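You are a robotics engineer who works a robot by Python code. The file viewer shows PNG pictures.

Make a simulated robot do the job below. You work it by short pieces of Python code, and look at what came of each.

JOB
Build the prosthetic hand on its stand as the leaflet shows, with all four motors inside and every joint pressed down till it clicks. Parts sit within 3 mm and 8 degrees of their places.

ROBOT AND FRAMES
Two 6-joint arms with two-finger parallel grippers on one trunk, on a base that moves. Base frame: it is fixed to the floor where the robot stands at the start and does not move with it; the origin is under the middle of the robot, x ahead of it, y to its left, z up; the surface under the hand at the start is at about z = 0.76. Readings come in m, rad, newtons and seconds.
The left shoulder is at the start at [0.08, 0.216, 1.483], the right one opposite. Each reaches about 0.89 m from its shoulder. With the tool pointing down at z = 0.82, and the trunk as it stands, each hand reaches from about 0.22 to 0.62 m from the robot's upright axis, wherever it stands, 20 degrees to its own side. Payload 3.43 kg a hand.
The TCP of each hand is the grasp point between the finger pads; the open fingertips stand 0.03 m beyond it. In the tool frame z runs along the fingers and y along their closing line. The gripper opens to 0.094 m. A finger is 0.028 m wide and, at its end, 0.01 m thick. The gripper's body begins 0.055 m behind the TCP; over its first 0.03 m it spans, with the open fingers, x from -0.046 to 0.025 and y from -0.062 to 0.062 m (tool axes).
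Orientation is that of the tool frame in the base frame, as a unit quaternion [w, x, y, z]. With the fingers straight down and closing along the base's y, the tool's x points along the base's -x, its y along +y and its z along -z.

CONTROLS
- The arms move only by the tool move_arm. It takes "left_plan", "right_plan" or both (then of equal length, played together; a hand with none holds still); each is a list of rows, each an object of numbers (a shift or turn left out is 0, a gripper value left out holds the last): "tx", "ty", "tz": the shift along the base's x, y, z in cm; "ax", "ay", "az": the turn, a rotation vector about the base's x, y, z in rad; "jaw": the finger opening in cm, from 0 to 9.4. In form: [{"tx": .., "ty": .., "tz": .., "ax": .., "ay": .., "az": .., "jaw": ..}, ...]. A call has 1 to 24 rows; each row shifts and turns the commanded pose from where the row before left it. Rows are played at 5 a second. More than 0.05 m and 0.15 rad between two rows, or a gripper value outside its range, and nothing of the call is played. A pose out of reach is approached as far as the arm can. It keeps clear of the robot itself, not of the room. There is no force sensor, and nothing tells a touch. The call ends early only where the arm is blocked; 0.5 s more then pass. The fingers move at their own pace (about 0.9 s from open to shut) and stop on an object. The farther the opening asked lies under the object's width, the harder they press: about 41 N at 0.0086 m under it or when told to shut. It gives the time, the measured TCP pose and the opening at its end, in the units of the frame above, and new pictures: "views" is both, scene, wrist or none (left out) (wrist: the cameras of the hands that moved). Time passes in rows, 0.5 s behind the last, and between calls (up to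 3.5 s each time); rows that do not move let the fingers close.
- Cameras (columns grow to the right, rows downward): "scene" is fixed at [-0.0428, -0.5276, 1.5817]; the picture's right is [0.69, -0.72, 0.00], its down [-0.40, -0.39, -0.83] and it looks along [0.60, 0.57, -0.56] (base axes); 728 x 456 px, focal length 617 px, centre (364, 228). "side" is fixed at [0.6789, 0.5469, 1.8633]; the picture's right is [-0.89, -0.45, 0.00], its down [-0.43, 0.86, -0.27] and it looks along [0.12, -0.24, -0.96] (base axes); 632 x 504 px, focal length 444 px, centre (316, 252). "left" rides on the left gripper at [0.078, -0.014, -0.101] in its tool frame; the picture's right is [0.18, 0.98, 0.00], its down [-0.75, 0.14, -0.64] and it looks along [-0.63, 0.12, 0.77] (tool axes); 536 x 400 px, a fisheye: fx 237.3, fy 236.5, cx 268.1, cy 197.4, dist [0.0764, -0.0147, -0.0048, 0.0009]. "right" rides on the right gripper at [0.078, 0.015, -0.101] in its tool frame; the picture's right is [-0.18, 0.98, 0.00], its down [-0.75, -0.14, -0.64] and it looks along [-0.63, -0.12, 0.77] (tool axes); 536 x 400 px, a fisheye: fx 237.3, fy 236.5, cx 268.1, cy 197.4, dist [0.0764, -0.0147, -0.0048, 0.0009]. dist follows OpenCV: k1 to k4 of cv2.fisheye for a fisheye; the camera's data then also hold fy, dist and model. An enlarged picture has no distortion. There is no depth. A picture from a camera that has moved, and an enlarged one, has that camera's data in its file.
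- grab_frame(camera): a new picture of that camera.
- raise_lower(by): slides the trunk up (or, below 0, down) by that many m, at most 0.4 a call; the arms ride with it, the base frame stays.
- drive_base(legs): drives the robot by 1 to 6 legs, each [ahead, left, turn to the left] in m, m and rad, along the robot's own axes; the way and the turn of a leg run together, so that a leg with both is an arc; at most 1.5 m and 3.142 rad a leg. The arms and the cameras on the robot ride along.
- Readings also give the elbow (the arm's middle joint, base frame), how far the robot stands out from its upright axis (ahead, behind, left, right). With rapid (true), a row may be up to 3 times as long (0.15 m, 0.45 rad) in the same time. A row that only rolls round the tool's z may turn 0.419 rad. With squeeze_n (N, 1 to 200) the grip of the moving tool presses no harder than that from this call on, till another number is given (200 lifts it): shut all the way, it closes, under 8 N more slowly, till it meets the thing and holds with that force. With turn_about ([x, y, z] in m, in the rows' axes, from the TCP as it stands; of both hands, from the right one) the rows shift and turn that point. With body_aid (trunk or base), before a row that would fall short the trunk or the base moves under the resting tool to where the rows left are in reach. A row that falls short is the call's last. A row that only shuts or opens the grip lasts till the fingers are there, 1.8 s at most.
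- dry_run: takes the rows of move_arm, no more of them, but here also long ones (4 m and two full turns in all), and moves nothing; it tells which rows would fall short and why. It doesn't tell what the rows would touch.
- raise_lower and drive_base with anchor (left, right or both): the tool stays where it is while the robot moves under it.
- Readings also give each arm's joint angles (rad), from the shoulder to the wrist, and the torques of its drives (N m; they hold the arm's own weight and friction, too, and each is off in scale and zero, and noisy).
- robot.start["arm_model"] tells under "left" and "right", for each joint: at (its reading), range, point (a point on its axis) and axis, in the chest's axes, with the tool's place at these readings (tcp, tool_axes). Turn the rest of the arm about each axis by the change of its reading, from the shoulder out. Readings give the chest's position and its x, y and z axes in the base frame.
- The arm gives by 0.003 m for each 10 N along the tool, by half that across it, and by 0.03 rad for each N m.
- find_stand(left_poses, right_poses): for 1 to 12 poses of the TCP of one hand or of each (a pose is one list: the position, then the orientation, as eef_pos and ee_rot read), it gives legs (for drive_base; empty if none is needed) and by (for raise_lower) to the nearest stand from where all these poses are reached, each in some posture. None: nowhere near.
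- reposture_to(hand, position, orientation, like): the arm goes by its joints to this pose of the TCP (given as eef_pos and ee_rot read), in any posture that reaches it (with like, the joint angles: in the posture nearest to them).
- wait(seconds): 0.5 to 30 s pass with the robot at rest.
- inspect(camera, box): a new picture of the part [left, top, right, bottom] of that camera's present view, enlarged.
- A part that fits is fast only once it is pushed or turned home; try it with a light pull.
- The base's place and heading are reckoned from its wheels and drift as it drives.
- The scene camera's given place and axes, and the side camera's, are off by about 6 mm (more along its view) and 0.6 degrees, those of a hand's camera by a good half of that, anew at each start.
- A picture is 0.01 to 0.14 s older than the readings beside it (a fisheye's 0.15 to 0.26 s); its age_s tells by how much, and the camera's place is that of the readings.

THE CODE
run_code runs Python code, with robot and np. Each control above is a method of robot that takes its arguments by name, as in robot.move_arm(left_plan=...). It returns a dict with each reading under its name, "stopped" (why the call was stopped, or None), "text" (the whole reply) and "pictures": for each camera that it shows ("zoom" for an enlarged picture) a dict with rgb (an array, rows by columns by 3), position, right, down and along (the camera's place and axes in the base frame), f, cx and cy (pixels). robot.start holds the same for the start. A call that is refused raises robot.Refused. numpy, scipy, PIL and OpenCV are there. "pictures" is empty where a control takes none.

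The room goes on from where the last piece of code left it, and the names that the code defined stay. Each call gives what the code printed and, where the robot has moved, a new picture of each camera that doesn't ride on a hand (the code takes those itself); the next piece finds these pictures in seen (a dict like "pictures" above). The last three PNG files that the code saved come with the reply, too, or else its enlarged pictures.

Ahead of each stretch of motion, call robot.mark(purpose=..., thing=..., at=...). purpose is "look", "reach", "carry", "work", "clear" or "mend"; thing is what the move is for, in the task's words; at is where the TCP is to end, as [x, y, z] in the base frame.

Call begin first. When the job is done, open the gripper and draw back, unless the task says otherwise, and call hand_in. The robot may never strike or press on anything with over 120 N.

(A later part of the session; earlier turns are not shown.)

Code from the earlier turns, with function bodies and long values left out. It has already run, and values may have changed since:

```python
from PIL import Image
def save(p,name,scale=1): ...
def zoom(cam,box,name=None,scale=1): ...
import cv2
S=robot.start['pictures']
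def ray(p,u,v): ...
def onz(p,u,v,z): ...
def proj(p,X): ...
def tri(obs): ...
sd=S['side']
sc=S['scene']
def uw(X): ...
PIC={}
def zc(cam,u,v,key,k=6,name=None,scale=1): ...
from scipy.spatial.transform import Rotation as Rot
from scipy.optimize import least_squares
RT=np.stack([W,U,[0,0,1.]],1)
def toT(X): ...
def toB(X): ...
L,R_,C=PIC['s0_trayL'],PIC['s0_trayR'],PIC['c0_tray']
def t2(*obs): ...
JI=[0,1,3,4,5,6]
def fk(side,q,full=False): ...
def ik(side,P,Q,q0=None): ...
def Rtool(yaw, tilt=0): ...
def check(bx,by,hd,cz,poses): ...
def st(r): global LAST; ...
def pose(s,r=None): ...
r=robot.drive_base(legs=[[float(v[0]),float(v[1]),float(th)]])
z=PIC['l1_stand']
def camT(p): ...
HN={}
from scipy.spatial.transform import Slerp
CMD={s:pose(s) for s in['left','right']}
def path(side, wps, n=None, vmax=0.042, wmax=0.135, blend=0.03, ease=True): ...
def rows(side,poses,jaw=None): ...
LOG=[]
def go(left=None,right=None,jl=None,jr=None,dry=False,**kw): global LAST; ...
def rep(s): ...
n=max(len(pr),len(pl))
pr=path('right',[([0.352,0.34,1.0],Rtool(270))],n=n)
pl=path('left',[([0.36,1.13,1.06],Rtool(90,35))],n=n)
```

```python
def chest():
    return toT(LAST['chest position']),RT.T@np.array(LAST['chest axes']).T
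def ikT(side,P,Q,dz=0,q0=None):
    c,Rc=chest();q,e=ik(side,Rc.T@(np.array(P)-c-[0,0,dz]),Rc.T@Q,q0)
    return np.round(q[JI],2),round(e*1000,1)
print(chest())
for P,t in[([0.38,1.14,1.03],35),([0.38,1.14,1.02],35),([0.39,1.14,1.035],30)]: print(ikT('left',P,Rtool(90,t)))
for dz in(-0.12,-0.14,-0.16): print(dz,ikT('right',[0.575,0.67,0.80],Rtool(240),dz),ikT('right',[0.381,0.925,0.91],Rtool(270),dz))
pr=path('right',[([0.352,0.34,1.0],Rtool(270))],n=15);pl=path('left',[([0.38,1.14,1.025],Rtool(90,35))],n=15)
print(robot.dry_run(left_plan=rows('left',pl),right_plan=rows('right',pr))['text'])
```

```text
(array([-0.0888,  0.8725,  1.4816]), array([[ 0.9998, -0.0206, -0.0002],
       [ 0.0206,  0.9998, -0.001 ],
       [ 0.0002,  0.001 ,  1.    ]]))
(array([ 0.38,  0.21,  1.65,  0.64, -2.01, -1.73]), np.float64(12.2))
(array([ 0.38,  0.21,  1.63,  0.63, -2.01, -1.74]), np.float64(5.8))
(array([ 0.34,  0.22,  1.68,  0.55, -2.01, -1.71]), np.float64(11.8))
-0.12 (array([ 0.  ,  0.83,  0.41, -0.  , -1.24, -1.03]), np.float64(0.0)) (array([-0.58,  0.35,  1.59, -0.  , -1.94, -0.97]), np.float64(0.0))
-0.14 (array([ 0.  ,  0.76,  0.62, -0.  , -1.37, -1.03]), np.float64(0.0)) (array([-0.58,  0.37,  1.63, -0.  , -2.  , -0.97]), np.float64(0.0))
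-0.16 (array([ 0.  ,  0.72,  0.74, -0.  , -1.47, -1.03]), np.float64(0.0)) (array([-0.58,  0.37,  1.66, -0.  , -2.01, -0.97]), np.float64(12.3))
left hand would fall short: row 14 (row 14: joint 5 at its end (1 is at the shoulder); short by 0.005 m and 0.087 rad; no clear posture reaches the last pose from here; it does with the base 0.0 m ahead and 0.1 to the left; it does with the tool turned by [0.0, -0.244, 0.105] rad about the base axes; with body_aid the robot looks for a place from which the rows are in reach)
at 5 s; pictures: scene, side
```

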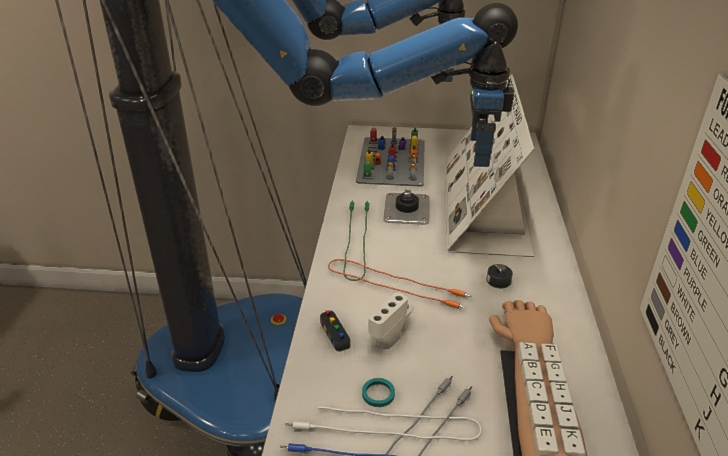

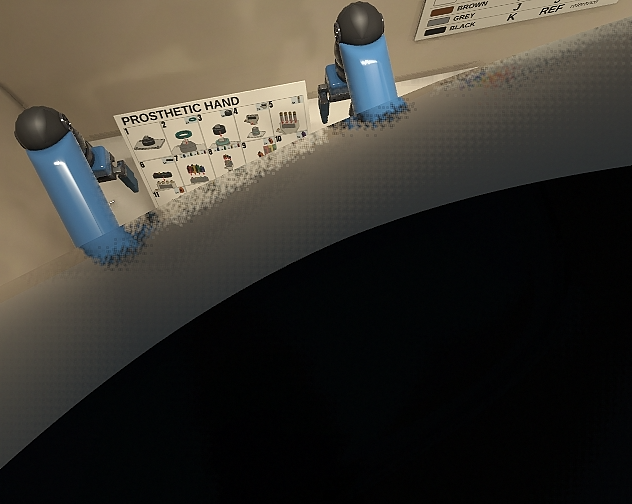

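```python
PL,QL=[0.385,1.13,1.008],Rtool(90,28)
print(ikT('left',PL,QL))
pr=path('right',[([0.352,0.34,1.0],Rtool(270))],n=15);pl=path('left',[(PL,QL)],n=15)
t=robot.dry_run(left_plan=rows('left',pl),right_plan=rows('right',pr))['text'];print(t)
if 'short' not in t or 'no row' in t.lower():
    robot.mark(purpose="reach",thing="ring",at=toB([0.352,0.34,0.795]).tolist())
    r=go(pl,pr,jl=9.4,jr=7.6)
    for c in ['left','right']:
        p=robot.grab_frame(camera=c)['pictures'][c]; save(p,c+'.png',2); PIC['f2_'+c]=p
```

```text
(array([ 0.31,  0.19,  1.67,  0.51, -1.98, -1.72]), np.float64(0.0))
every row is in reach
t 8.3 n 15 stopped None chest z 1.4828 {"left joints allow a turn about the tool's z of": [1.222, -4.712], "right joints allow a turn about the tool's z of": [5.236, -0.698]}
  left cmd [0.385 1.13  1.008] meas-cmd mm [0.9 1.1 0.2] rot mrad [-1.6 -2.5  6. ] open 0.0939 tq [-0.27, 15.28, -2.0, 7.62, 0.55, 0.12, -0.17]
  right cmd [0.352 0.34  1.   ] meas-cmd mm [ 1.5  0.8 -0.1] rot mrad [3.2 3.1 2.8] open 0.0761 tq [-0.62, 13.25, -0.91, 6.69, 0.11, -0.12, -0.02]
at 8 s; pictures: scene, side, left.png, right.png
```

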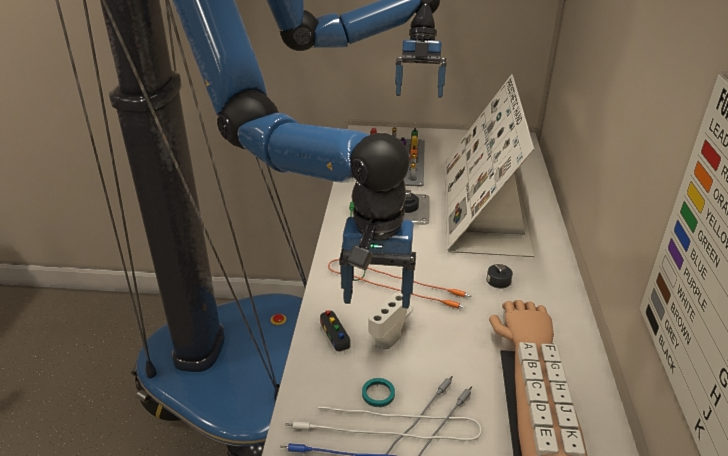

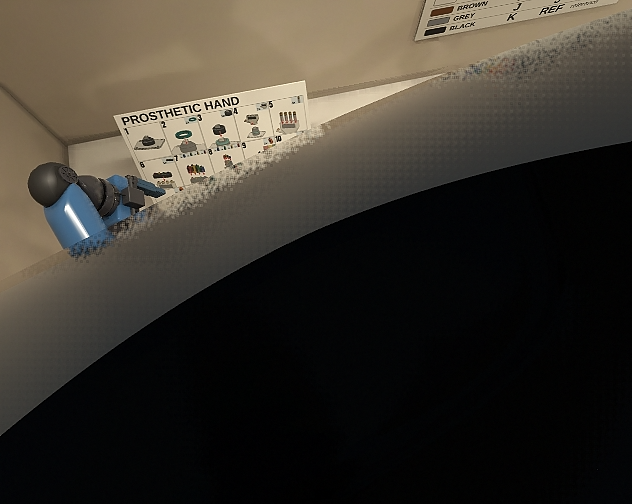

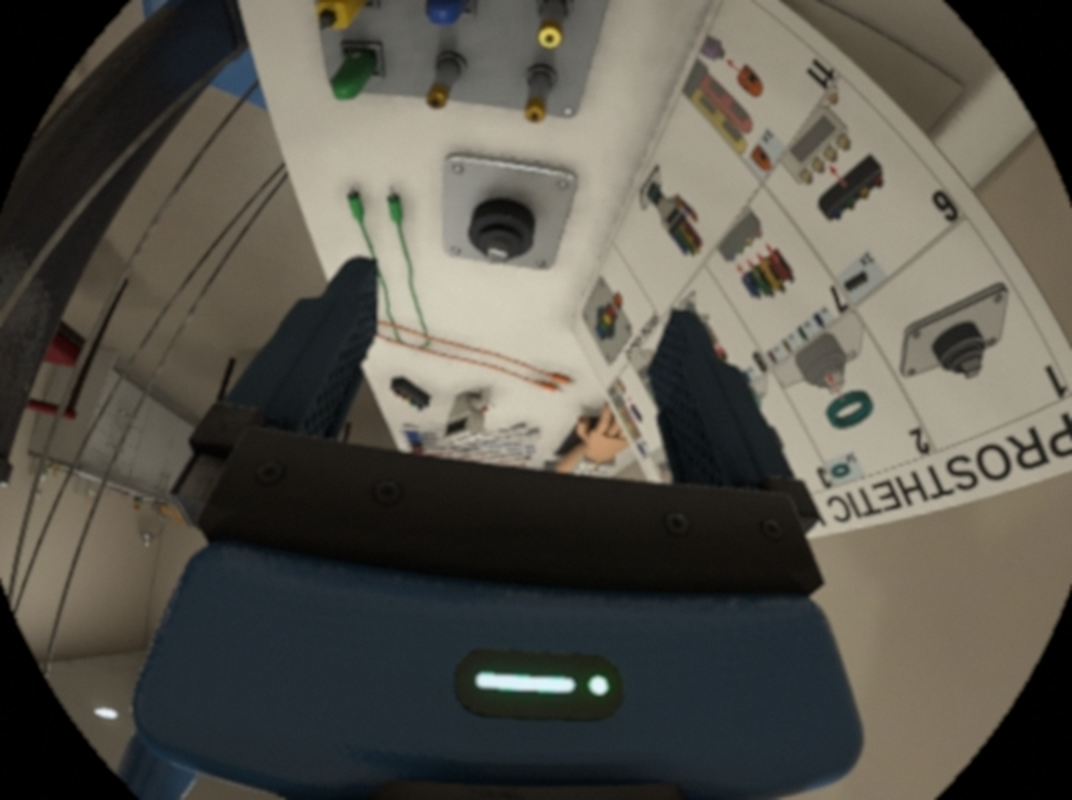

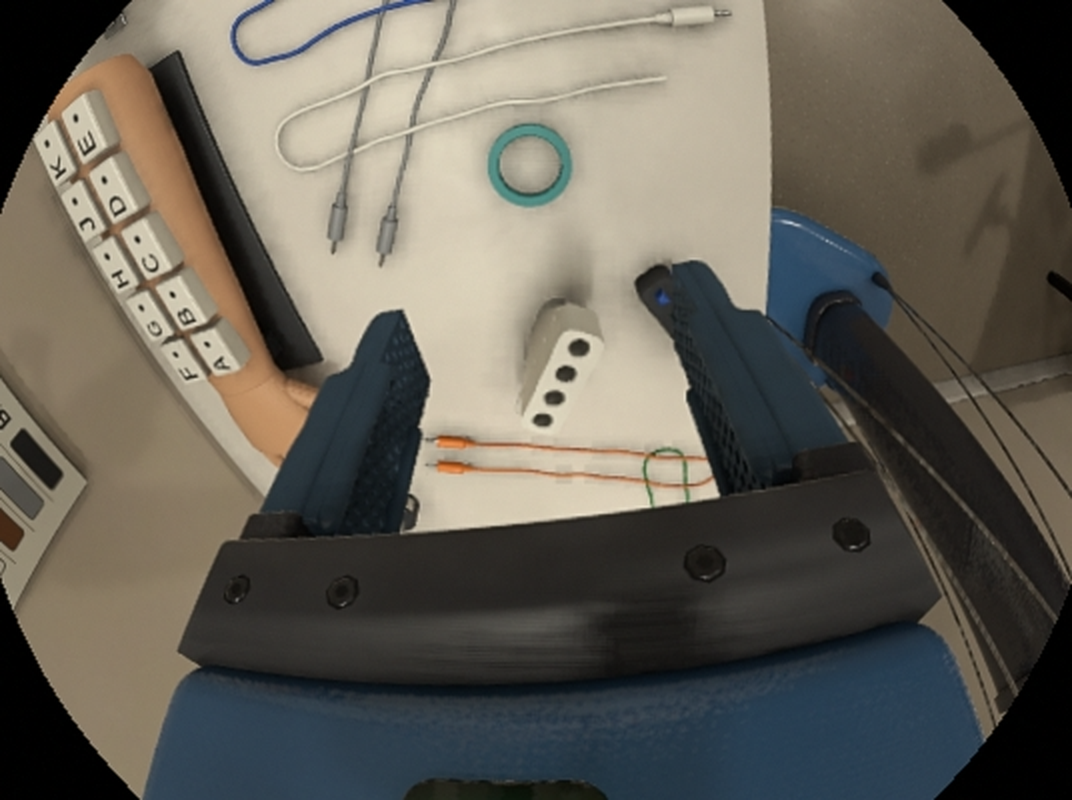

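```python
ST={}
CAL={c:np.zeros(6) for c in['left','right','scene','side']}
DIM={'side':(632,504),'scene':(728,456),'left':(536,400),'right':(536,400)}
def camof(s,cal=None,d=None):
    s=ST[s] if isinstance(s,str) else s
    cal=CAL[s['cam']] if cal is None else cal; d=s['d'] if d is None else d
    c=s['c']+s['R']@cal[:3]+d[:3]
    return c,Rot.from_rotvec(d[3:]).as_matrix()@s['R']@Rot.from_rotvec(cal[3:]).as_matrix()
def pix(p,Xc):
    q=dict(p,position=np.zeros(3),right=[1,0,0],down=[0,1,0],along=[0,0,1]);return proj(q,Xc)
def prj(s,p,X):
    c,Rc=camof(s);return pix(p,(np.atleast_2d(X)-c)@Rc)
def unpix(p,u,v):
    q=dict(p,position=np.zeros(3),right=[1,0,0],down=[0,1,0],along=[0,0,1]);return ray(q,u,v)[1]
def addst(name,cam,full,pics=()):
    c,Rc=camT(full)
    ST[name]=dict(cam=cam,c=c,R=Rc,full=full,pics=list(pics),d=np.zeros(6),cmd=CMD.get(cam),meas=pose(cam) if cam in CMD else None,open=LAST.get(cam+'_opening'),q=LAST.get(cam+'_joint angles'),tq=LAST.get(cam+'_joint torques'),chest=LAST['chest position'])
    return ST[name]
def tile(name,u,v,k=6):
    s=ST[name];w,h=DIM[s['cam']];bw,bh=w/k,h/k
    if s['cam'] in('left','right'): bh=bw=w/k*0.92
    l=min(max(u-bw/2,0),w-bw);t=min(max(v-bh/2,0),h-bh)
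    z=robot.inspect(camera=s['cam'],box=[float(l),float(t),float(l+bw),float(t+bh)])['pictures']['zoom'];s['pics'].append(z);return z
def best(name,X,margin=0):
    s=ST[name];b=None;X=np.atleast_2d(X)
    c,Rc=camof(s)
    if ((X-c)@Rc)[:,2].min()<0.01: return None
    for p in s['pics']+[s['full']]:
        uv=prj(s,p,X);h,w=p['rgb'].shape[:2]
        m=min(uv[:,0].min(),uv[:,1].min(),w-uv[:,0].max(),h-uv[:,1].max())
        if m>margin:
            sc_=p['f']*(1+m/2000)
            if b is None or sc_>b[0]: b=(sc_,p)
    return None if b is None else b[1]
def station(name,cam,pts=(),k=6):
    if name not in ST: addst(name,cam,robot.grab_frame(camera=cam)['pictures'][cam])
    s=ST[name];w,h=DIM[cam];out=[]
    for X in pts:
        u,v=prj(s,s['full'],X)[0]
        if 0<u<w and -10<v<h:
            try: out.append(tile(name,u,v,k))
            except robot.Refused as e: print('refused',u,v,e)
    return out
# earlier pictures
addst('side0','side',S['side'],[PIC[k] for k in PIC if k.startswith('s0_')])
addst('scene1','scene',seen['scene'],[PIC[k] for k in PIC if k.startswith('c1_')])
addst('R1','right',PIC['f1_right'],[PIC['r1_wrist']]);addst('L1','left',PIC['f1_left'],[PIC['l1_stand']])
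for k in('R1','L1'): ST[k]['cmd']=None;ST[k]['meas']=None
station('R2','right');station('L2','left')
for u,v in[(265,83),(282,180),(222,230),(180,120),(340,25),(335,228)]: tile('R2',u,v)
for u,v in[(252,105),(272,45),(220,40),(175,30),(225,200)]: tile('L2',u,v)
save(tile('R2',195,185),'a.png',1.5);save(tile('R2',352,160),'b.png',1.5)
save(zoom('scene',[330,190,430,315]),'c.png',1.5)
print(prj('R2',ST['R2']['full'],[0.352,0.34,0.768]),prj('L2',ST['L2']['full'],[0.381,0.93,0.80]))
```

```text
[[269.9916  84.407 ]] [[256.9899 124.4209]]
at 8 s; pictures: a.png, b.png, c.png
```

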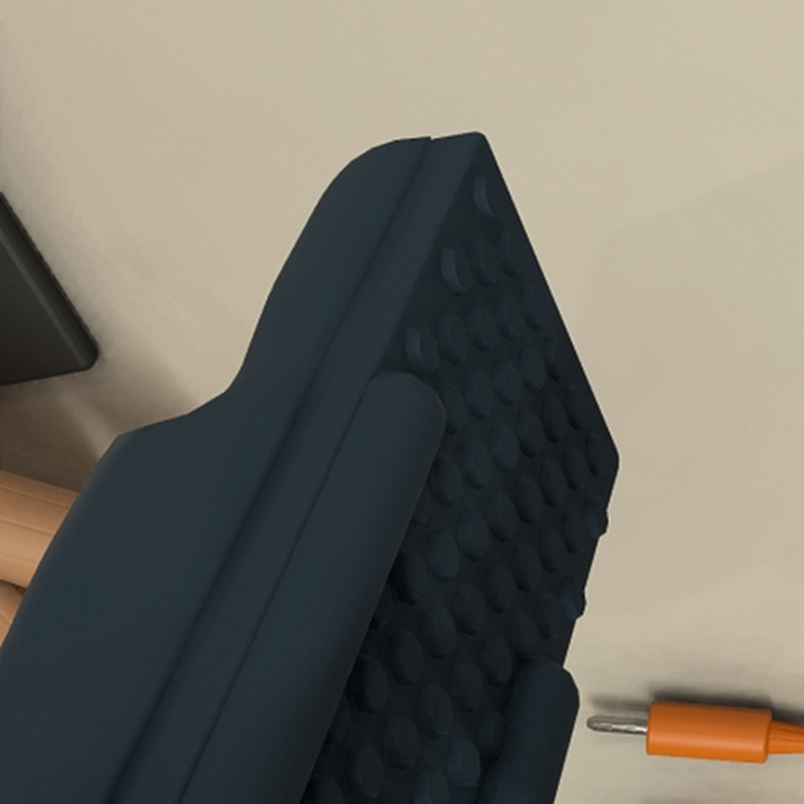

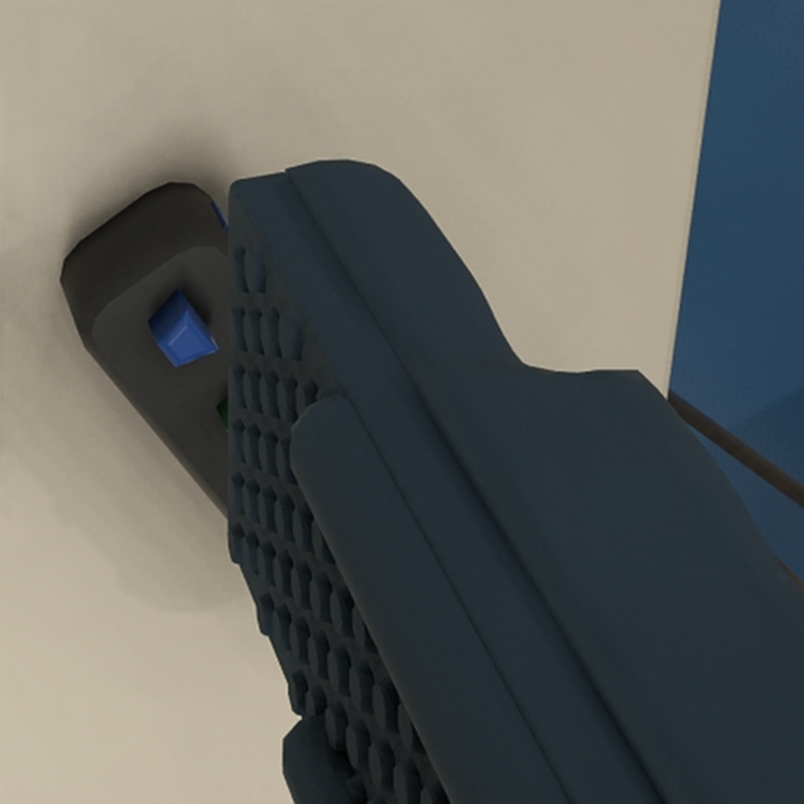

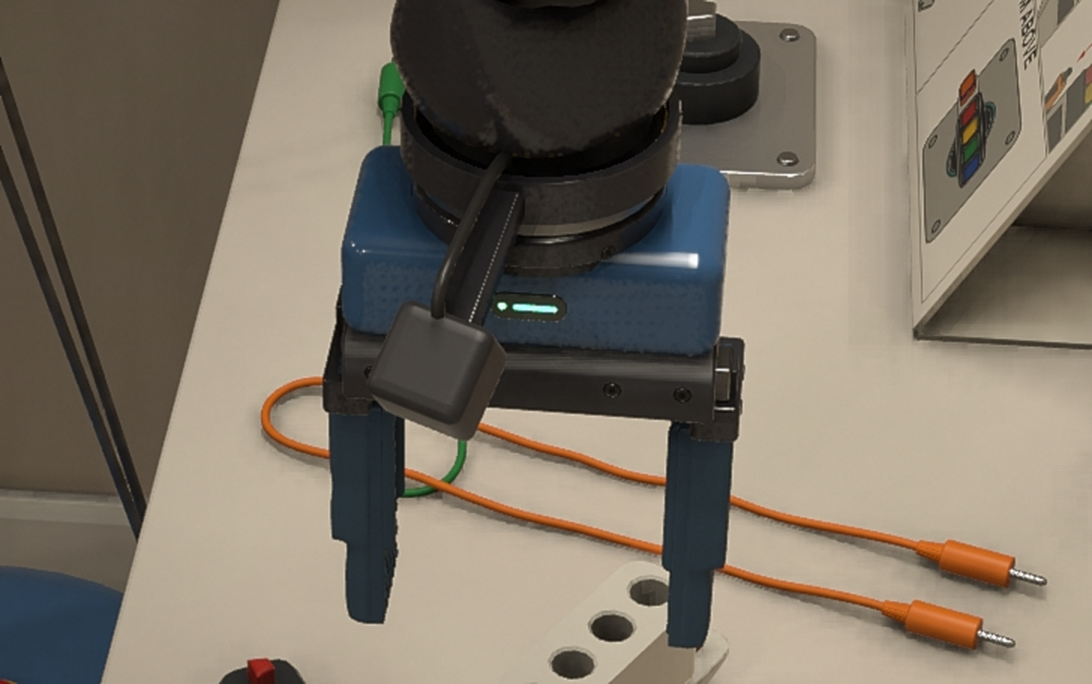

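```python
def Hnom(s):
    sg=1 if s=='right' else -1
    a=np.array([-0.6313,-sg*0.1163,0.7667]);a/=np.linalg.norm(a)
    rgt=np.array([-sg*0.1815,0.9834,0]);rgt-=a*(a@rgt);rgt/=np.linalg.norm(rgt)
    return np.array([0.078,sg*0.0145,-0.101]),np.stack([rgt,np.cross(a,rgt),a],1)
FOB=[]  # (cam, ray, opening, sy, sx)
pa,pb=ST['R2']['pics'][-2:]
for p,u,v,sy,sx in[(pa,481,132,-1,1),(pa,619,462,-1,-1),(pb,232,182,1,1),(pb,229,557,1,-1)]:
    d=unpix(p,u/1.5,v/1.5);FOB.append(('right',d,0.0761,sy,sx))
    h,Rh=Hnom('right');dd=Rh@d;print(h+dd*(0.03-h[2])/dd[2])
for k in['R2','L2']:
    s=ST[k];P,Q=s['meas'];print(k,Q.T@(s['c']-P));P,Q=s['cmd'];print(k,Q.T@(s['c']-P))
save(tile('L2',178,160),'a.png',1.5);save(tile('L2',338,185),'b.png',1.5)
```

```text
[ 0.0132 -0.041   0.03  ]
[-0.017 -0.041  0.03 ]
[0.0134 0.0445 0.03  ]
[-0.0185  0.0445  0.03  ]
R2 [ 0.0773  0.0133 -0.1001]
R2 [ 0.0769  0.0112 -0.0998]
L2 [ 0.0781 -0.0157 -0.1018]
L2 [ 0.0791 -0.0157 -0.1023]
at 8 s; pictures: a.png, b.png
```

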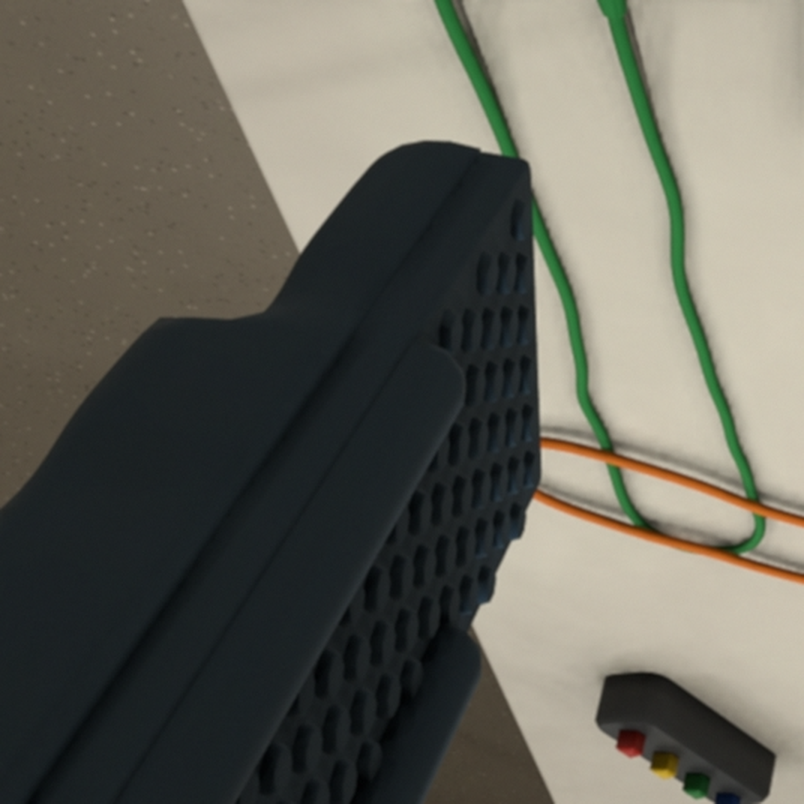

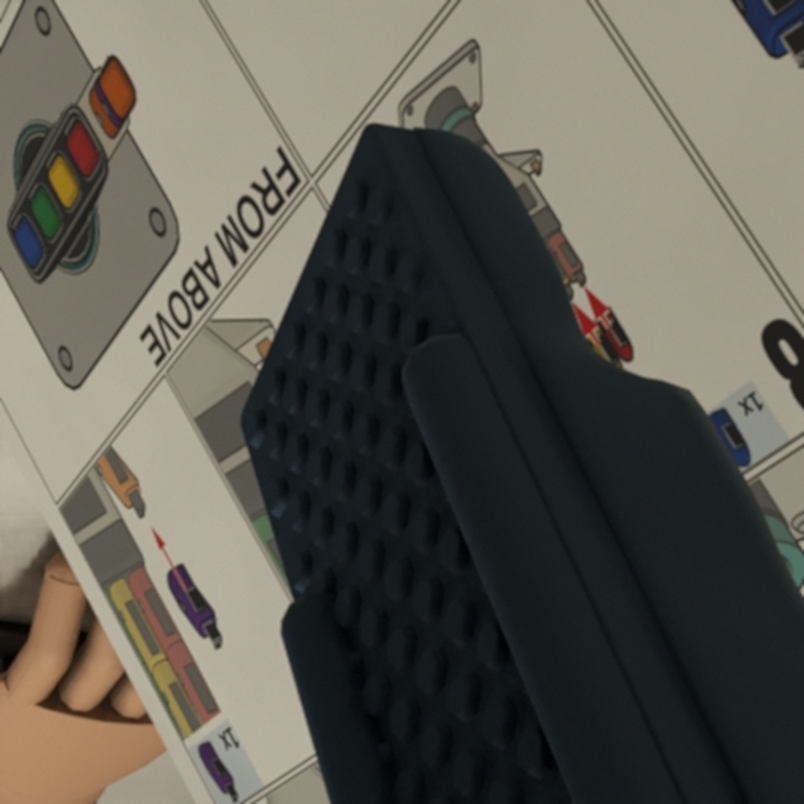

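```python
pa,pb=ST['L2']['pics'][-2:]
for p,u,v,sy,sx in[(pa,528,160,-1,1),(pa,540,480,-1,-1),(pb,369,124,1,1),(pb,241,422,1,-1)]:
    d=unpix(p,u/1.5,v/1.5);FOB.append(('left',d,0.0939,sy,sx))
    h,Rh=Hnom('left');dd=Rh@d;print(h+dd*(0.03-h[2])/dd[2])
def trunk(by,**kw):
    global LAST
    z0=LAST['chest position'][2]
    r=robot.raise_lower(by=by,**kw);LAST=r
    print('t',r['t'],r['stopped'],'chest',z0,r['chest position'][2])
    for s in CMD:
        if kw.get('anchor') not in(s,'both'): CMD[s]=(CMD[s][0]+[0,0,by],CMD[s][1])
        rep(s)
robot.mark(purpose="reach",thing="ring",at=toB([0.352,0.34,0.795]).tolist())
trunk(-0.12)
station('R3','right');station('L3','left')
save(ST['L3']['full'],'left.png',2);save(ST['R3']['full'],'right.png',2)
```

```text
[ 0.0143 -0.0514  0.03  ]
[-0.0124 -0.0515  0.03  ]
[0.0138 0.0419 0.03  ]
[-0.0128  0.0418  0.03  ]
t 10.3 None chest 1.4828 1.3623
  left cmd [0.385 1.13  0.888] meas-cmd mm [0.4 0.4 0.9] rot mrad [-1.5 -2.   7.8] open 0.0939 tq [-0.73, 14.59, -2.26, 7.84, 0.42, 0.05, -0.22]
  right cmd [0.352 0.34  0.88 ] meas-cmd mm [1.3 0.9 1. ] rot mrad [0.7 1.9 0.9] open 0.0761 tq [-0.34, 13.14, -0.88, 5.99, 0.17, -0.11, -0.07]
at 10 s; pictures: scene, side, left.png, right.png
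```

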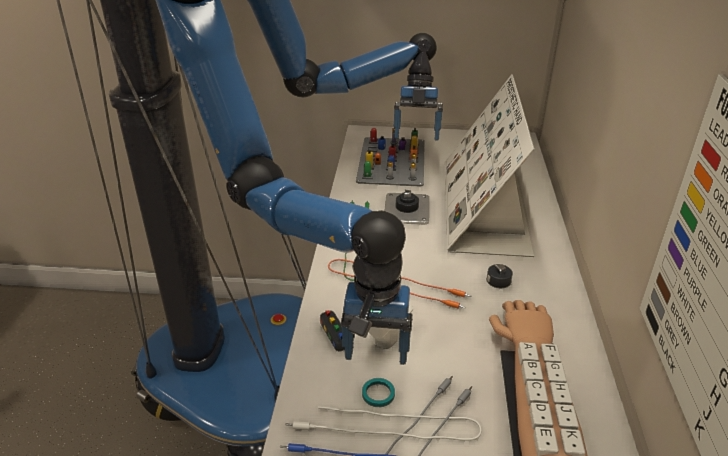

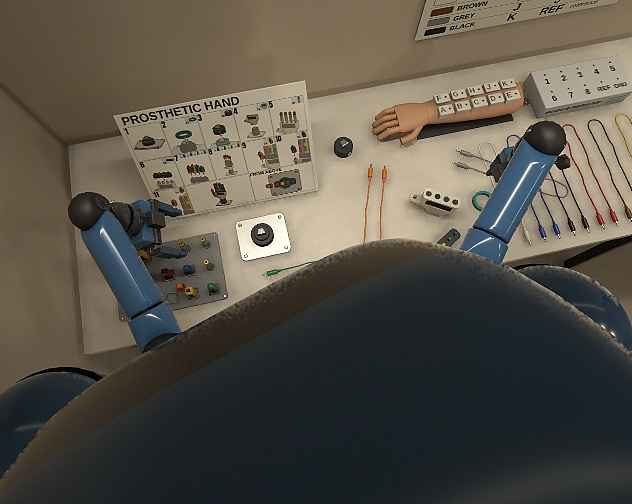

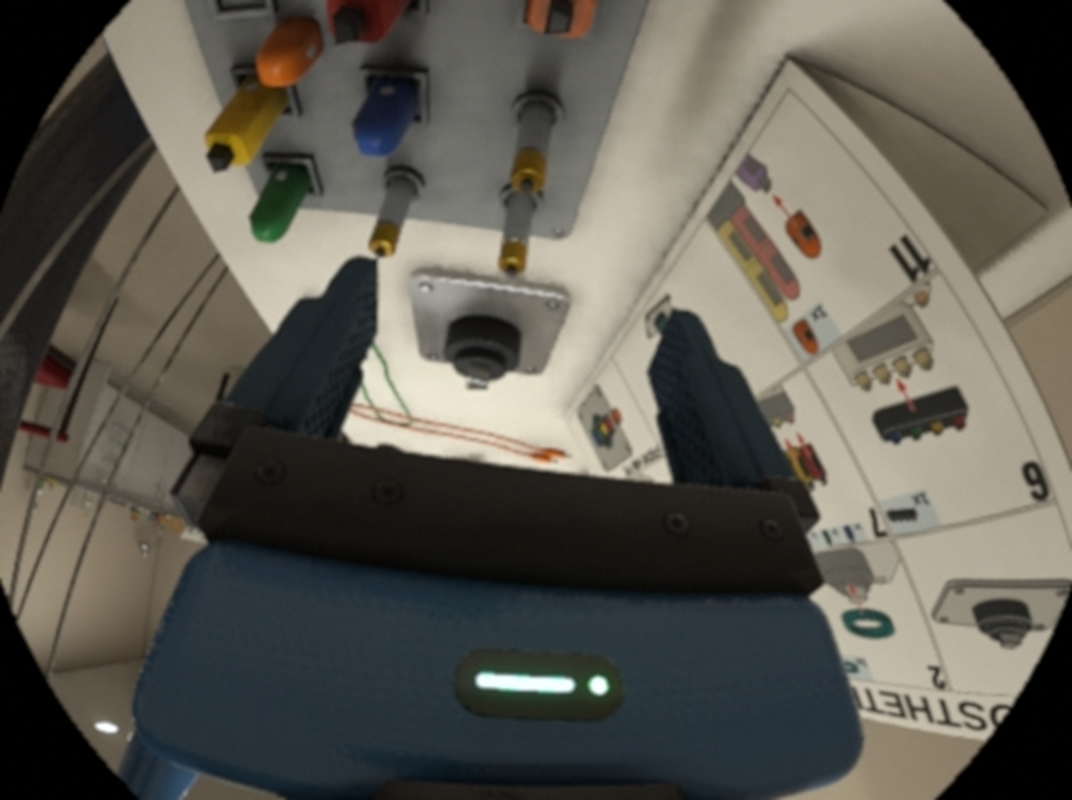

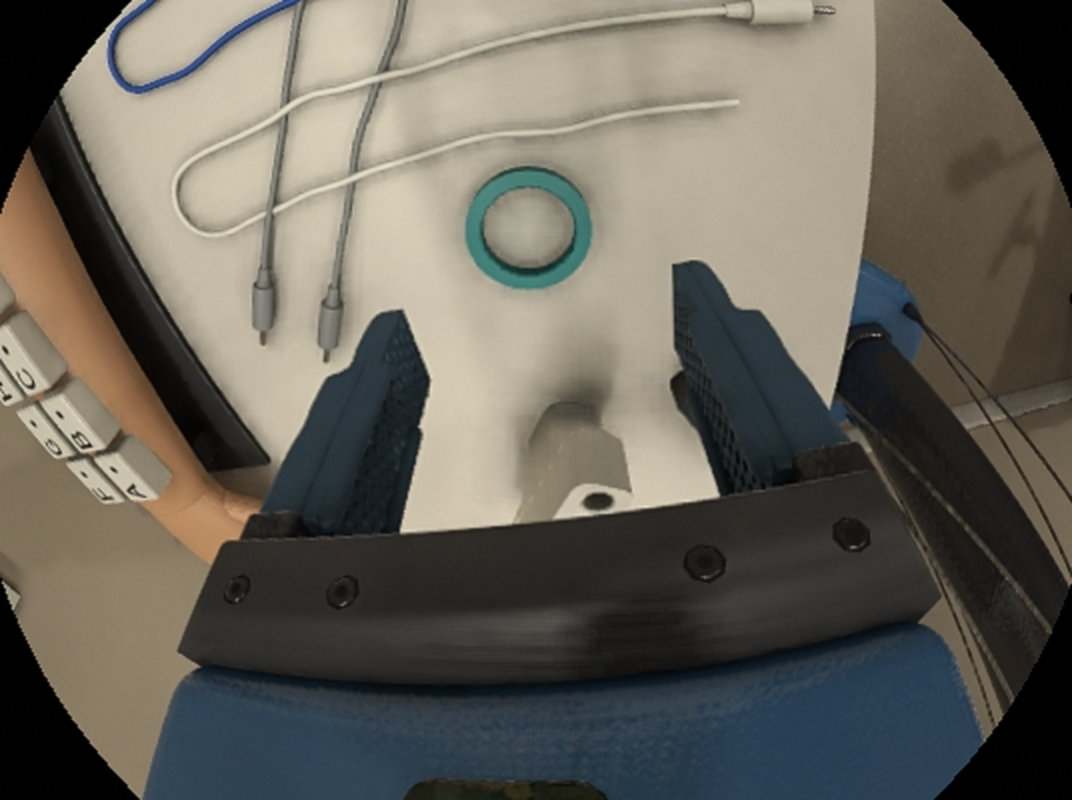

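```python
for u,v in[(265,113),(298,245),(148,165),(400,15),(360,55),(118,294),(171,296),(352,281),(425,267)]: tile('R3',u,v)
for u,v in[(243,165),(262,110),(198,105),(120,85),(145,25),(190,55),(270,20),(135,236),(193,246),(338,261),(385,263)]: tile('L3',u,v)
from scipy.ndimage import map_coordinates,gaussian_filter
from scipy.optimize import minimize
from PIL import ImageDraw
def rect(name,X,half,N=200,ex=(0,-1,0),ey=(-1,0,0),p=None):
    # view of the plane through X; picture right = ex, picture down = ey (default: as the robot sees the table)
    X=np.array(X,float);ex=np.array(ex,float);ey=np.array(ey,float)
    if p is None:
        for m in(0.8,0.5,0.25,0.0):
            p=best(name,[X+m*half*(a*ex+b*ey) for a in(-1,1) for b in(-1,1)])
            if p is not None and 'model' not in p and p is not ST[name]['full']: break
    if p is None: return None
    g=(np.arange(N)+0.5)/N*2*half-half
    G=X+g[None,:,None]*ex+g[:,None,None]*ey
    uv=prj(name,p,G.reshape(-1,3)).reshape(N,N,2).astype(np.float32)-0.5
    return cv2.remap(p['rgb'],uv[...,0],uv[...,1],cv2.INTER_CUBIC,borderMode=cv2.BORDER_REPLICATE)
def montage(ims,name,cols=6,labels=None):
    h=max(i.shape[0] for i in ims);w=max(i.shape[1] for i in ims);rws=(len(ims)+cols-1)//cols;cols=min(cols,len(ims))
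    M=Image.new('RGB',(cols*w,rws*h));D=ImageDraw.Draw(M)
    for k,i in enumerate(ims):
        M.paste(Image.fromarray(i),((k%cols)*w,(k//cols)*h))
        if labels: D.text(((k%cols)*w+3,(k//cols)*h+2),labels[k],fill=(255,255,0))
    M.save(name)
def gam(im,g=0.7): return (255*(im/255.)**g).astype(np.uint8)
def grid(im,half,step=0.005):
    im=im.copy();N=im.shape[0]
    for k in range(-int(half/step),int(half/step)+1):
        t=int(round((k*step+half)/(2*half)*N));t=min(t,N-1)
        ov=im.copy();col=(255,0,0) if k==0 else (0,255,255)
        cv2.line(ov,(t,0),(t,N),col,1);cv2.line(ov,(0,t),(N,t),col,1);im=cv2.addWeighted(im,0.75,ov,0.25,0)
    return im
ims=[];lab=[]
for s in['side0','scene1','L1','L2','L3']:
    ims.append(grid(rect(s,[0.381,0.932,0.768],0.075,420),0.075,0.01));lab.append(s)
ims.append(grid(rect('side0',[0.36,0.463,0.84],0.075,420),0.075,0.01));lab.append('palm')
montage(ims,'a.png',3,lab)
```

```text
at 10 s; pictures: a.png
```

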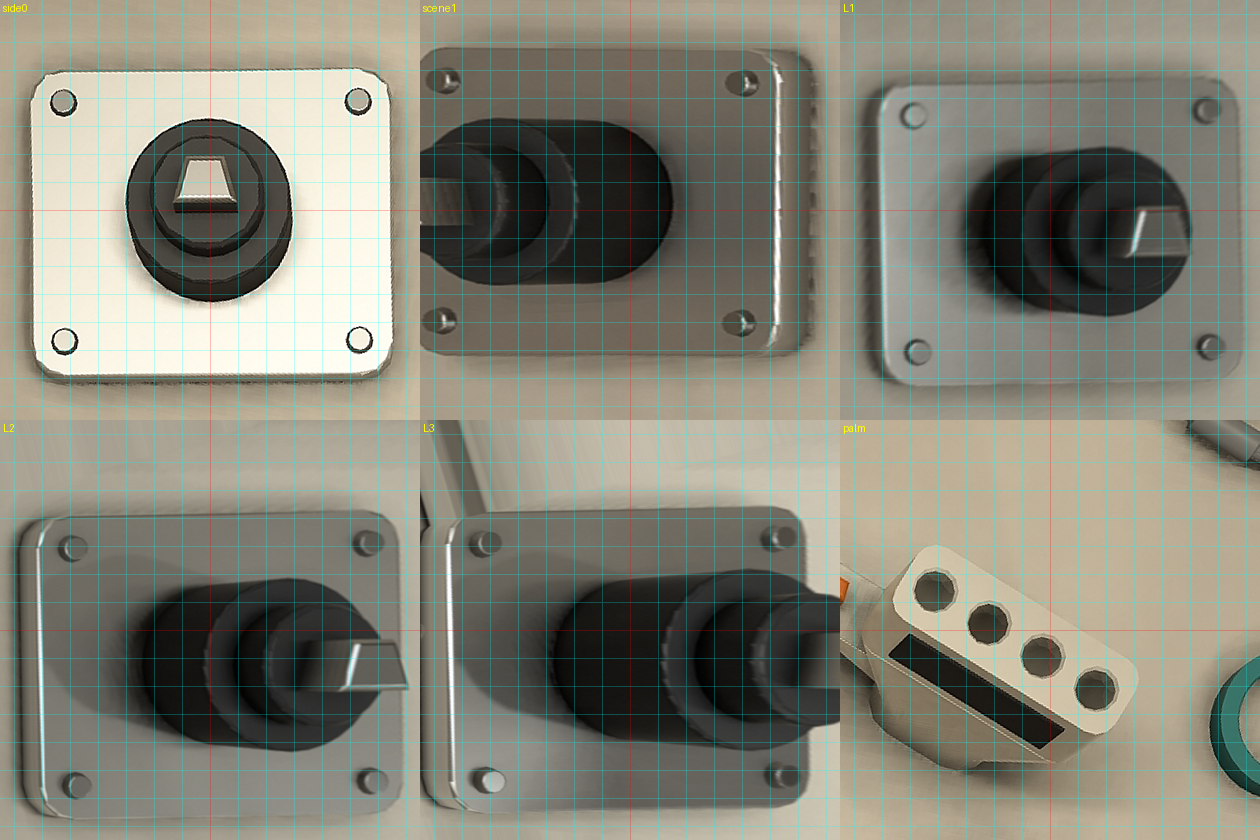

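```python
OBS={}   # (station, landmark) -> (ray in camera frame, sigma in rad)
LM={}
MM=None
def sheet(items,name,cols,N,step=None,g=0.8,draw=None):
    # items: (station, X, half[, ex, ey]); remembers the layout for clicks
    global MM
    ims=[];lab=[];meta=[]
    for it in items:
        s,X,half=it[:3];ex,ey=(it[3],it[4]) if len(it)>3 else((0,-1,0),(-1,0,0))
        im=rect(s,X,half,N,ex,ey)
        if im is None: im=np.zeros((N,N,3),np.uint8)
        im=gam(im,g)
        if step: im=grid(im,half,step)
        ims.append(im);lab.append(s);meta.append((s,np.array(X,float),half,np.array(ex,float),np.array(ey,float),camof(s)))
    MM=(meta,cols,N);montage(ims,name,cols,lab);return MM
def at(px,py,M=None):
    meta,cols,N=M or MM
    s,X,half,ex,ey,cam=meta[int(py//N)*cols+int(px//N)]
    return s,X+((px%N)/N*2-1)*half*ex+((py%N)/N*2-1)*half*ey,cam,2*half/N
def addobs(s,lm,X,sig_mm,cam=None):
    c,Rc=cam or camof(s);d=Rc.T@(X-c);n=np.linalg.norm(d)
    OBS[(s,lm)]=(d/n,sig_mm/1000/n)
    if lm not in LM: LM[lm]=np.array(X,float)
def click(lm,*pts,M=None,sig=1.5):
    for px,py in pts:
        s,X,cam,res=at(px,py,M);addobs(s,lm,X,max(res*1000*sig,0.08),cam)
MM=([(s,np.array([0.381,0.932,0.768]),0.075,np.array([0,-1,0.]),np.array([-1,0,0.]),camof(s)) for s in['side0','scene1','L1','L2','L3']],3,420)
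click('sBL',(63,101),(440,80),(915,115),(76,548),(492,543))
click('sBR',(358,100),(738,82),(1209,109),(372,542),(787,537))
click('sFL',(64,341),(437,320),(919,352),(79,785),(493,780))
click('sFR',(359,339),(735,322),(1213,346),(375,779),(790,774))
M1=sheet([(s,[0.352,0.34,0.77],0.05) for s in['side0','scene1','R1','R2','R3']]+[('R1',[0.381,0.90,0.768],0.1)]+[(s,[0.35,0.455,0.84],0.06) for s in['side0','scene1','R1','R2','R3']]+[('R1',[0.575,0.67,0.80],0.04)],'a.png',4,340)
M2=sheet([(s,[0.37,1.10,0.822],0.06) for s in['side0','scene1','L1','L2','L3']]+[(s,[0.575,0.67,0.80],0.04) for s in['side0','scene1']]+[('R2',[0.575,0.67,0.80],0.04)],'b.png',4,340)
```

```text
at 10 s; pictures: a.png, b.png
```

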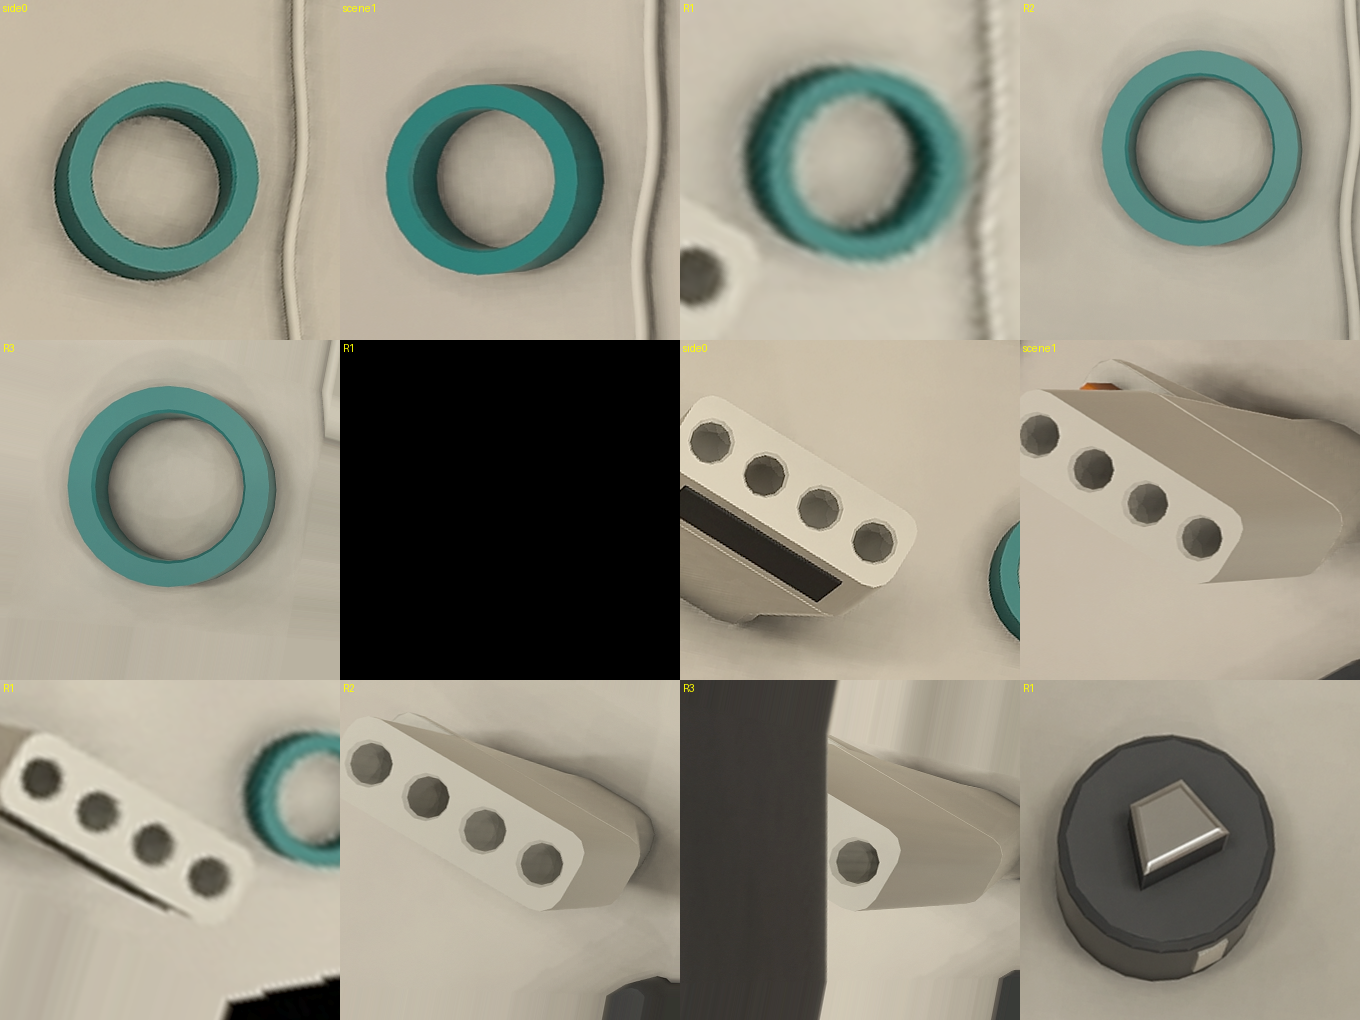

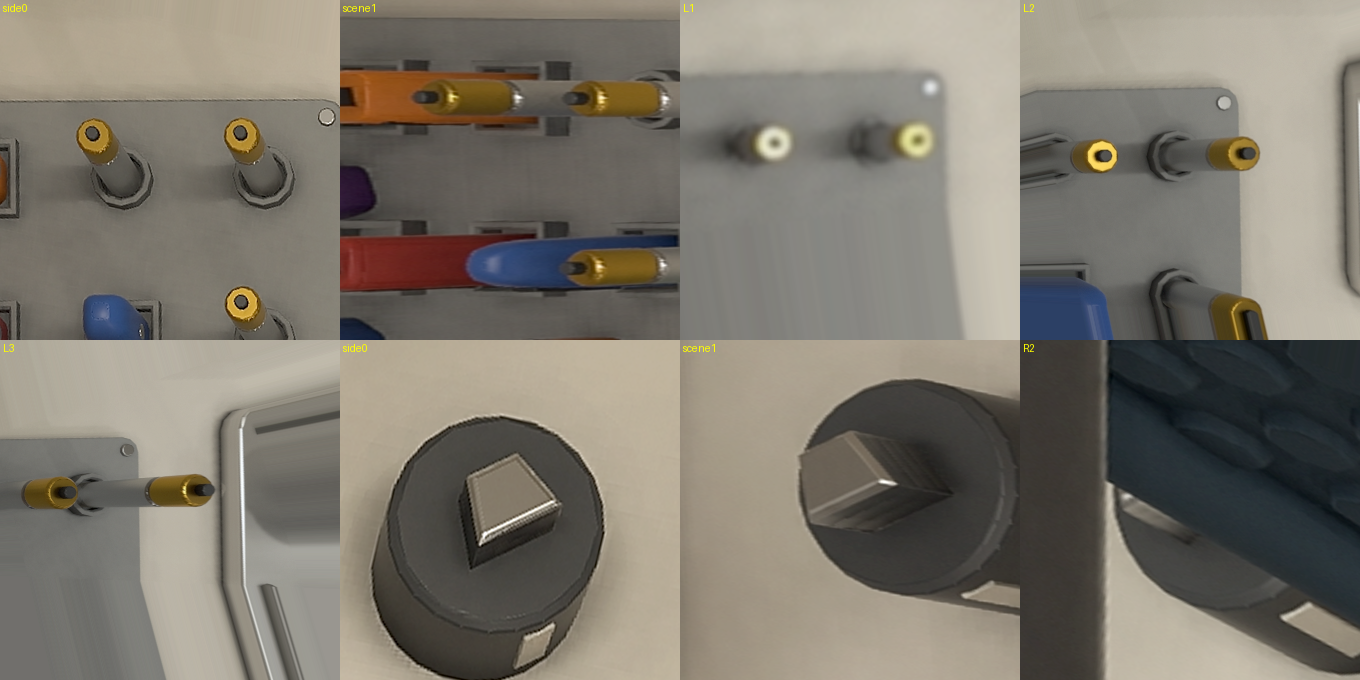

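```python
click('ring',(164,177),(482,179),(1200,148),(168.5,486.5),M=M1,sig=1);click('ring',(868,165),M=M1,sig=3)
for k,pts in enumerate(zip([(711,441),(766,475),(820,508),(874,542)],[(1039,434),(1093,469),(1147,503),(1202,537)],[(42,779),(98,812),(153,845),(209,877)],[(371,763),(428,797),(485,830),(542,864)])):
    click('h%d'%(k+1),*pts,M=M1,sig=1)
click('h4',(858,861),M=M1,sig=1)
click('wFL',(1143,888),M=M1);click('wFR',(1224,849),M=M1);click('wTop',(1166.5,843),M=M1)
click('wFL',(471,569),M=M2);click('wFR',(555,531),(950,493),M=M2);click('wTop',(496,523.5),(906,487),M=M2)
click('tBR',(326,117),(930,87),(1224,102),(127,450),M=M2)
click('m2',(240,133),(572,99),(918,141),(1250,153),(208,490),M=M2);click('m3',(92,133),(420,97),(775,143),(1104,156),(70,493),M=M2);click('m1',(241,302),(568,268),M=M2)
def clickpx(s,p,lm,u,v,sig=1.0):
    OBS[(s,lm)]=(unpix(p,u,v),sig/p['f'])
    if lm not in LM:
        c,Rc=camof(s);d=Rc@OBS[(s,lm)][0];LM[lm]=c+d*(0.78-c[2])/d[2]
for n,o in dict(tFL=[(L,295,930),(C,423,251)],tBL=[(L,216,168),(C,1091,278)],tBR=[(R_,924,100),(C,1076,794)],tFR=[(R_,1049,842),(C,324,759)],m4=[(L,269,470),(C,758,128)]).items():
    for s,(p,u,v) in zip(['side0','scene1'],o): clickpx(s,p,n,u/2,v/2)
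SOB=[('right',unpix(PIC['f2_right'],u/2,v/2),k) for k,(u,v) in enumerate([(236,589),(342,591),(705,563),(851,534)])]+[('left',unpix(PIC['f2_left'],u/2,v/2),k) for k,(u,v) in enumerate([(270,472),(387,491),(677,523),(771,527)])]
for cam,u,v,op,sy in[('right',375,315,0.0939,-1),('right',706,258,0.0939,1)]: FOB.append((cam,unpix(PIC['f1_right'],u/2,v/2),op,sy,1))
TG=np.array([0.0,0.0135,0.001,0.03, 0.022,0.05,0.03,-0.06])
def handeye(cam,cal=None):
    cal=CAL[cam] if cal is None else cal;h,Rh=Hnom(cam)
    return h+Rh@cal[:3],Rh@Rot.from_rotvec(cal[3:]).as_matrix()
SIGP,SIGR=0.0005,0.0012
EXTRA=[]
def BA(verbose=True):
    global TG
    cams=list(CAL);sts=sorted({s for s,_ in OBS});lms=sorted({l for _,l in OBS})
    x0=np.r_[np.concatenate([CAL[c] for c in cams]),TG,np.concatenate([ST[s]['d'] for s in sts]),np.concatenate([LM[l] for l in lms])]
    o1=24+8;o2=o1+6*len(sts);li={l:i for i,l in enumerate(lms)}
    byst={s:[(l,)+OBS[(s,l)] for (s2,l) in OBS if s2==s] for s in sts}
    arr={s:(np.array([li[o[0]] for o in v]),np.array([o[1] for o in v]),np.array([o[2] for o in v])) for s,v in byst.items()}
    def f(x,info=False):
        cal={c:x[6*i:6*i+6] for i,c in enumerate(cams)};tg=x[24:32];D=x[o1:o2].reshape(-1,6);X=x[o2:].reshape(-1,3);res=[];inf={}
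        for i,s in enumerate(sts):
            c,Rc=camof(s,cal[ST[s]['cam']],D[i]);idx,dr,sg=arr[s]
            v=(X[idx]-c)@Rc;n=np.linalg.norm(v,axis=1)[:,None];e=v/n-dr
            res.append((e/sg[:,None]).ravel())
            if info: inf[s]={lms[j]:round(float(np.linalg.norm(a)*b[0]*1000),2) for j,a,b in zip(idx,e,n)}
            k=1 if ST[s]['cam'] in('left','right') else 0.2
            res.append(D[i]/(k*np.r_[[SIGP]*3,[SIGR]*3]))
        for c in cams:
            res.append(cal[c]/(np.array([.003,.003,.009,.005,.005,.005]) if c in('left','right') else np.array([.015,.015,.025,.015,.015,.015])))
        he={c:handeye(c,cal[c]) for c in('left','right')};fe=[]
        for cam,d,op,sy,sx in FOB:
            h,Rh=he[cam];v=Rh.T@(np.array([tg[0]+sx*tg[1],sy*(op/2+tg[2]),tg[3]])-h);fe.append((v/np.linalg.norm(v)-d)/0.002)
        for cam,d,k in SOB:
            h,Rh=he[cam];v=Rh.T@(np.array([tg[4],[-tg[5],-tg[6],tg[6],tg[5]][k],tg[7]])-h);fe.append((v/np.linalg.norm(v)-d)/0.003)
        res+=fe;inf['tool']=np.round([np.linalg.norm(a) for a in fe],1)
        res.append(np.array([tg[0]/0.0003,(tg[1]-0.0137)/0.001,tg[2]/0.003,(tg[3]-0.03)/0.001]))
        for fn in EXTRA: res.append(np.atleast_1d(fn(lambda l:X[li[l]])))
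        return inf if info else np.concatenate(res)
    s=least_squares(f,x0,loss='soft_l1',f_scale=2.0,x_scale=0.001,max_nfev=30);x=s.x
    for i,c in enumerate(cams): CAL[c]=x[6*i:6*i+6]
    TG=x[24:32]
    for i,k in enumerate(sts): ST[k]['d']=x[o1+6*i:o1+6*i+6]
    for l in lms: LM[l]=x[o2+3*li[l]:o2+3*li[l]+3]
    sd_=np.sqrt(np.diag(np.linalg.pinv(s.jac.T@s.jac)))
    print('cost',round(s.cost,1),'n',len(s.fun))
    if verbose:
        for i,c in enumerate(cams): print(c,np.round(CAL[c]*1000,1),'+-',np.round(sd_[6*i:6*i+6]*1000,1))
        print('TG',np.round(TG*1000,1));inf=f(x,True)
        for k in sts: print(k,np.round(ST[k]['d']*1000,1),{a:b for a,b in inf[k].items() if b>0.35})
        print('tool',inf['tool'])
        for l in lms: print(l,LM[l],np.round(sd_[o2+3*li[l]:o2+3*li[l]+3]*1000,1))
BA()
```

```text
cost 36.3 n 355
left [ 4.   2.2 -2.4  0.9  4.9 -3.6] +- [0.3 0.7 1.2 2.  1.8 1.6]
right [-2.  -2.4 13.3  3.9  0.7 -1.5] +- [0.3 0.7 1.1 2.2 1.7 1.5]
scene [ 30.6   3.7   1.8  -4.1 -25.1 -22.8] +- [3.4 3.7 2.9 2.8 2.5 3.5]
side [ 11.1   0.9   4.3   2.2  -7.3 -19.2] +- [4.4 4.3 2.1 3.8 3.6 1.2]
TG [ -0.1  13.8   0.7  29.5  24.8  38.7  21.3 -64.1]
L1 [ 0.5 -0.4  0.1 -0.8 -1.   0.4] {'m2': 0.55}
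L2 [ 0.4  0.2 -0.3  1.  -0.7  0.7] {'m3': 0.46}
L3 [-0.6 -0.  -0.1  0.2  0.5 -0.8] {'tBR': 0.69}
R1 [0.  0.3 0.4 0.2 0.2 0.6] {}
R2 [-0.   0.6  0.3  1.3  0.2 -0.2] {}
R3 [-0.3 -0.6 -0.4 -1.   0.2  0.4] {}
scene1 [ 0.  0. -0. -0. -0.  0.] {'sFL': 0.36, 'sFR': 0.39, 'tBR': 0.39}
side0 [-0. -0. -0.  0. -0.  0.] {'sFR': 0.39, 'm3': 0.52}
tool [0.6 0.6 0.6 2.9 0.5 0.7 0.6 0.6 0.8 3.6 0.3 0.2 0.3 0.3 0.8 0.4 0.1 1.2]
h1 [0.3821 0.5023 0.8366] [0.5 0.6 1.2]
h2 [0.3705 0.4828 0.8366] [0.5 0.7 1.2]
h3 [0.3592 0.4636 0.8365] [0.5 0.7 1.3]
h4 [0.3479 0.4442 0.8364] [0.5 0.7 1.2]
m1 [0.3215 1.0729 0.814 ] [0.7 1.  1.5]
m2 [0.3813 1.0747 0.8137] [0.5 0.8 1.2]
m3 [0.3801 1.1276 0.8137] [0.5 0.8 1.4]
m4 [0.3163 1.2826 0.8141] [0.8 1.3 1.9]
ring [0.3606 0.3409 0.7687] [0.5 0.7 1.4]
sBL [0.4163 0.9829 0.7694] [0.5 0.8 1.1]
sBR [0.419  0.8779 0.7697] [0.6 0.8 1.1]
sFL [0.3314 0.9808 0.7689] [0.6 0.8 1.1]
sFR [0.3342 0.8758 0.7695] [0.6 0.8 1.1]
tBL [0.3986 1.3079 0.7669] [0.8 1.5 2. ]
tBR [0.4051 1.0525 0.7663] [0.6 0.8 1.3]
tFL [0.2328 1.3036 0.7663] [0.9 1.5 2.2]
tFR [0.2393 1.0479 0.7662] [0.7 1.  1.5]
wFL [0.5728 0.6786 0.7831] [1.5 0.7 3.4]
wFR [0.5806 0.6596 0.7868] [0.6 0.6 1.4]
wTop [0.5827 0.6732 0.7848] [0.6 0.6 1.4]
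at 10 s; pictures: none, as the robot has not moved
```

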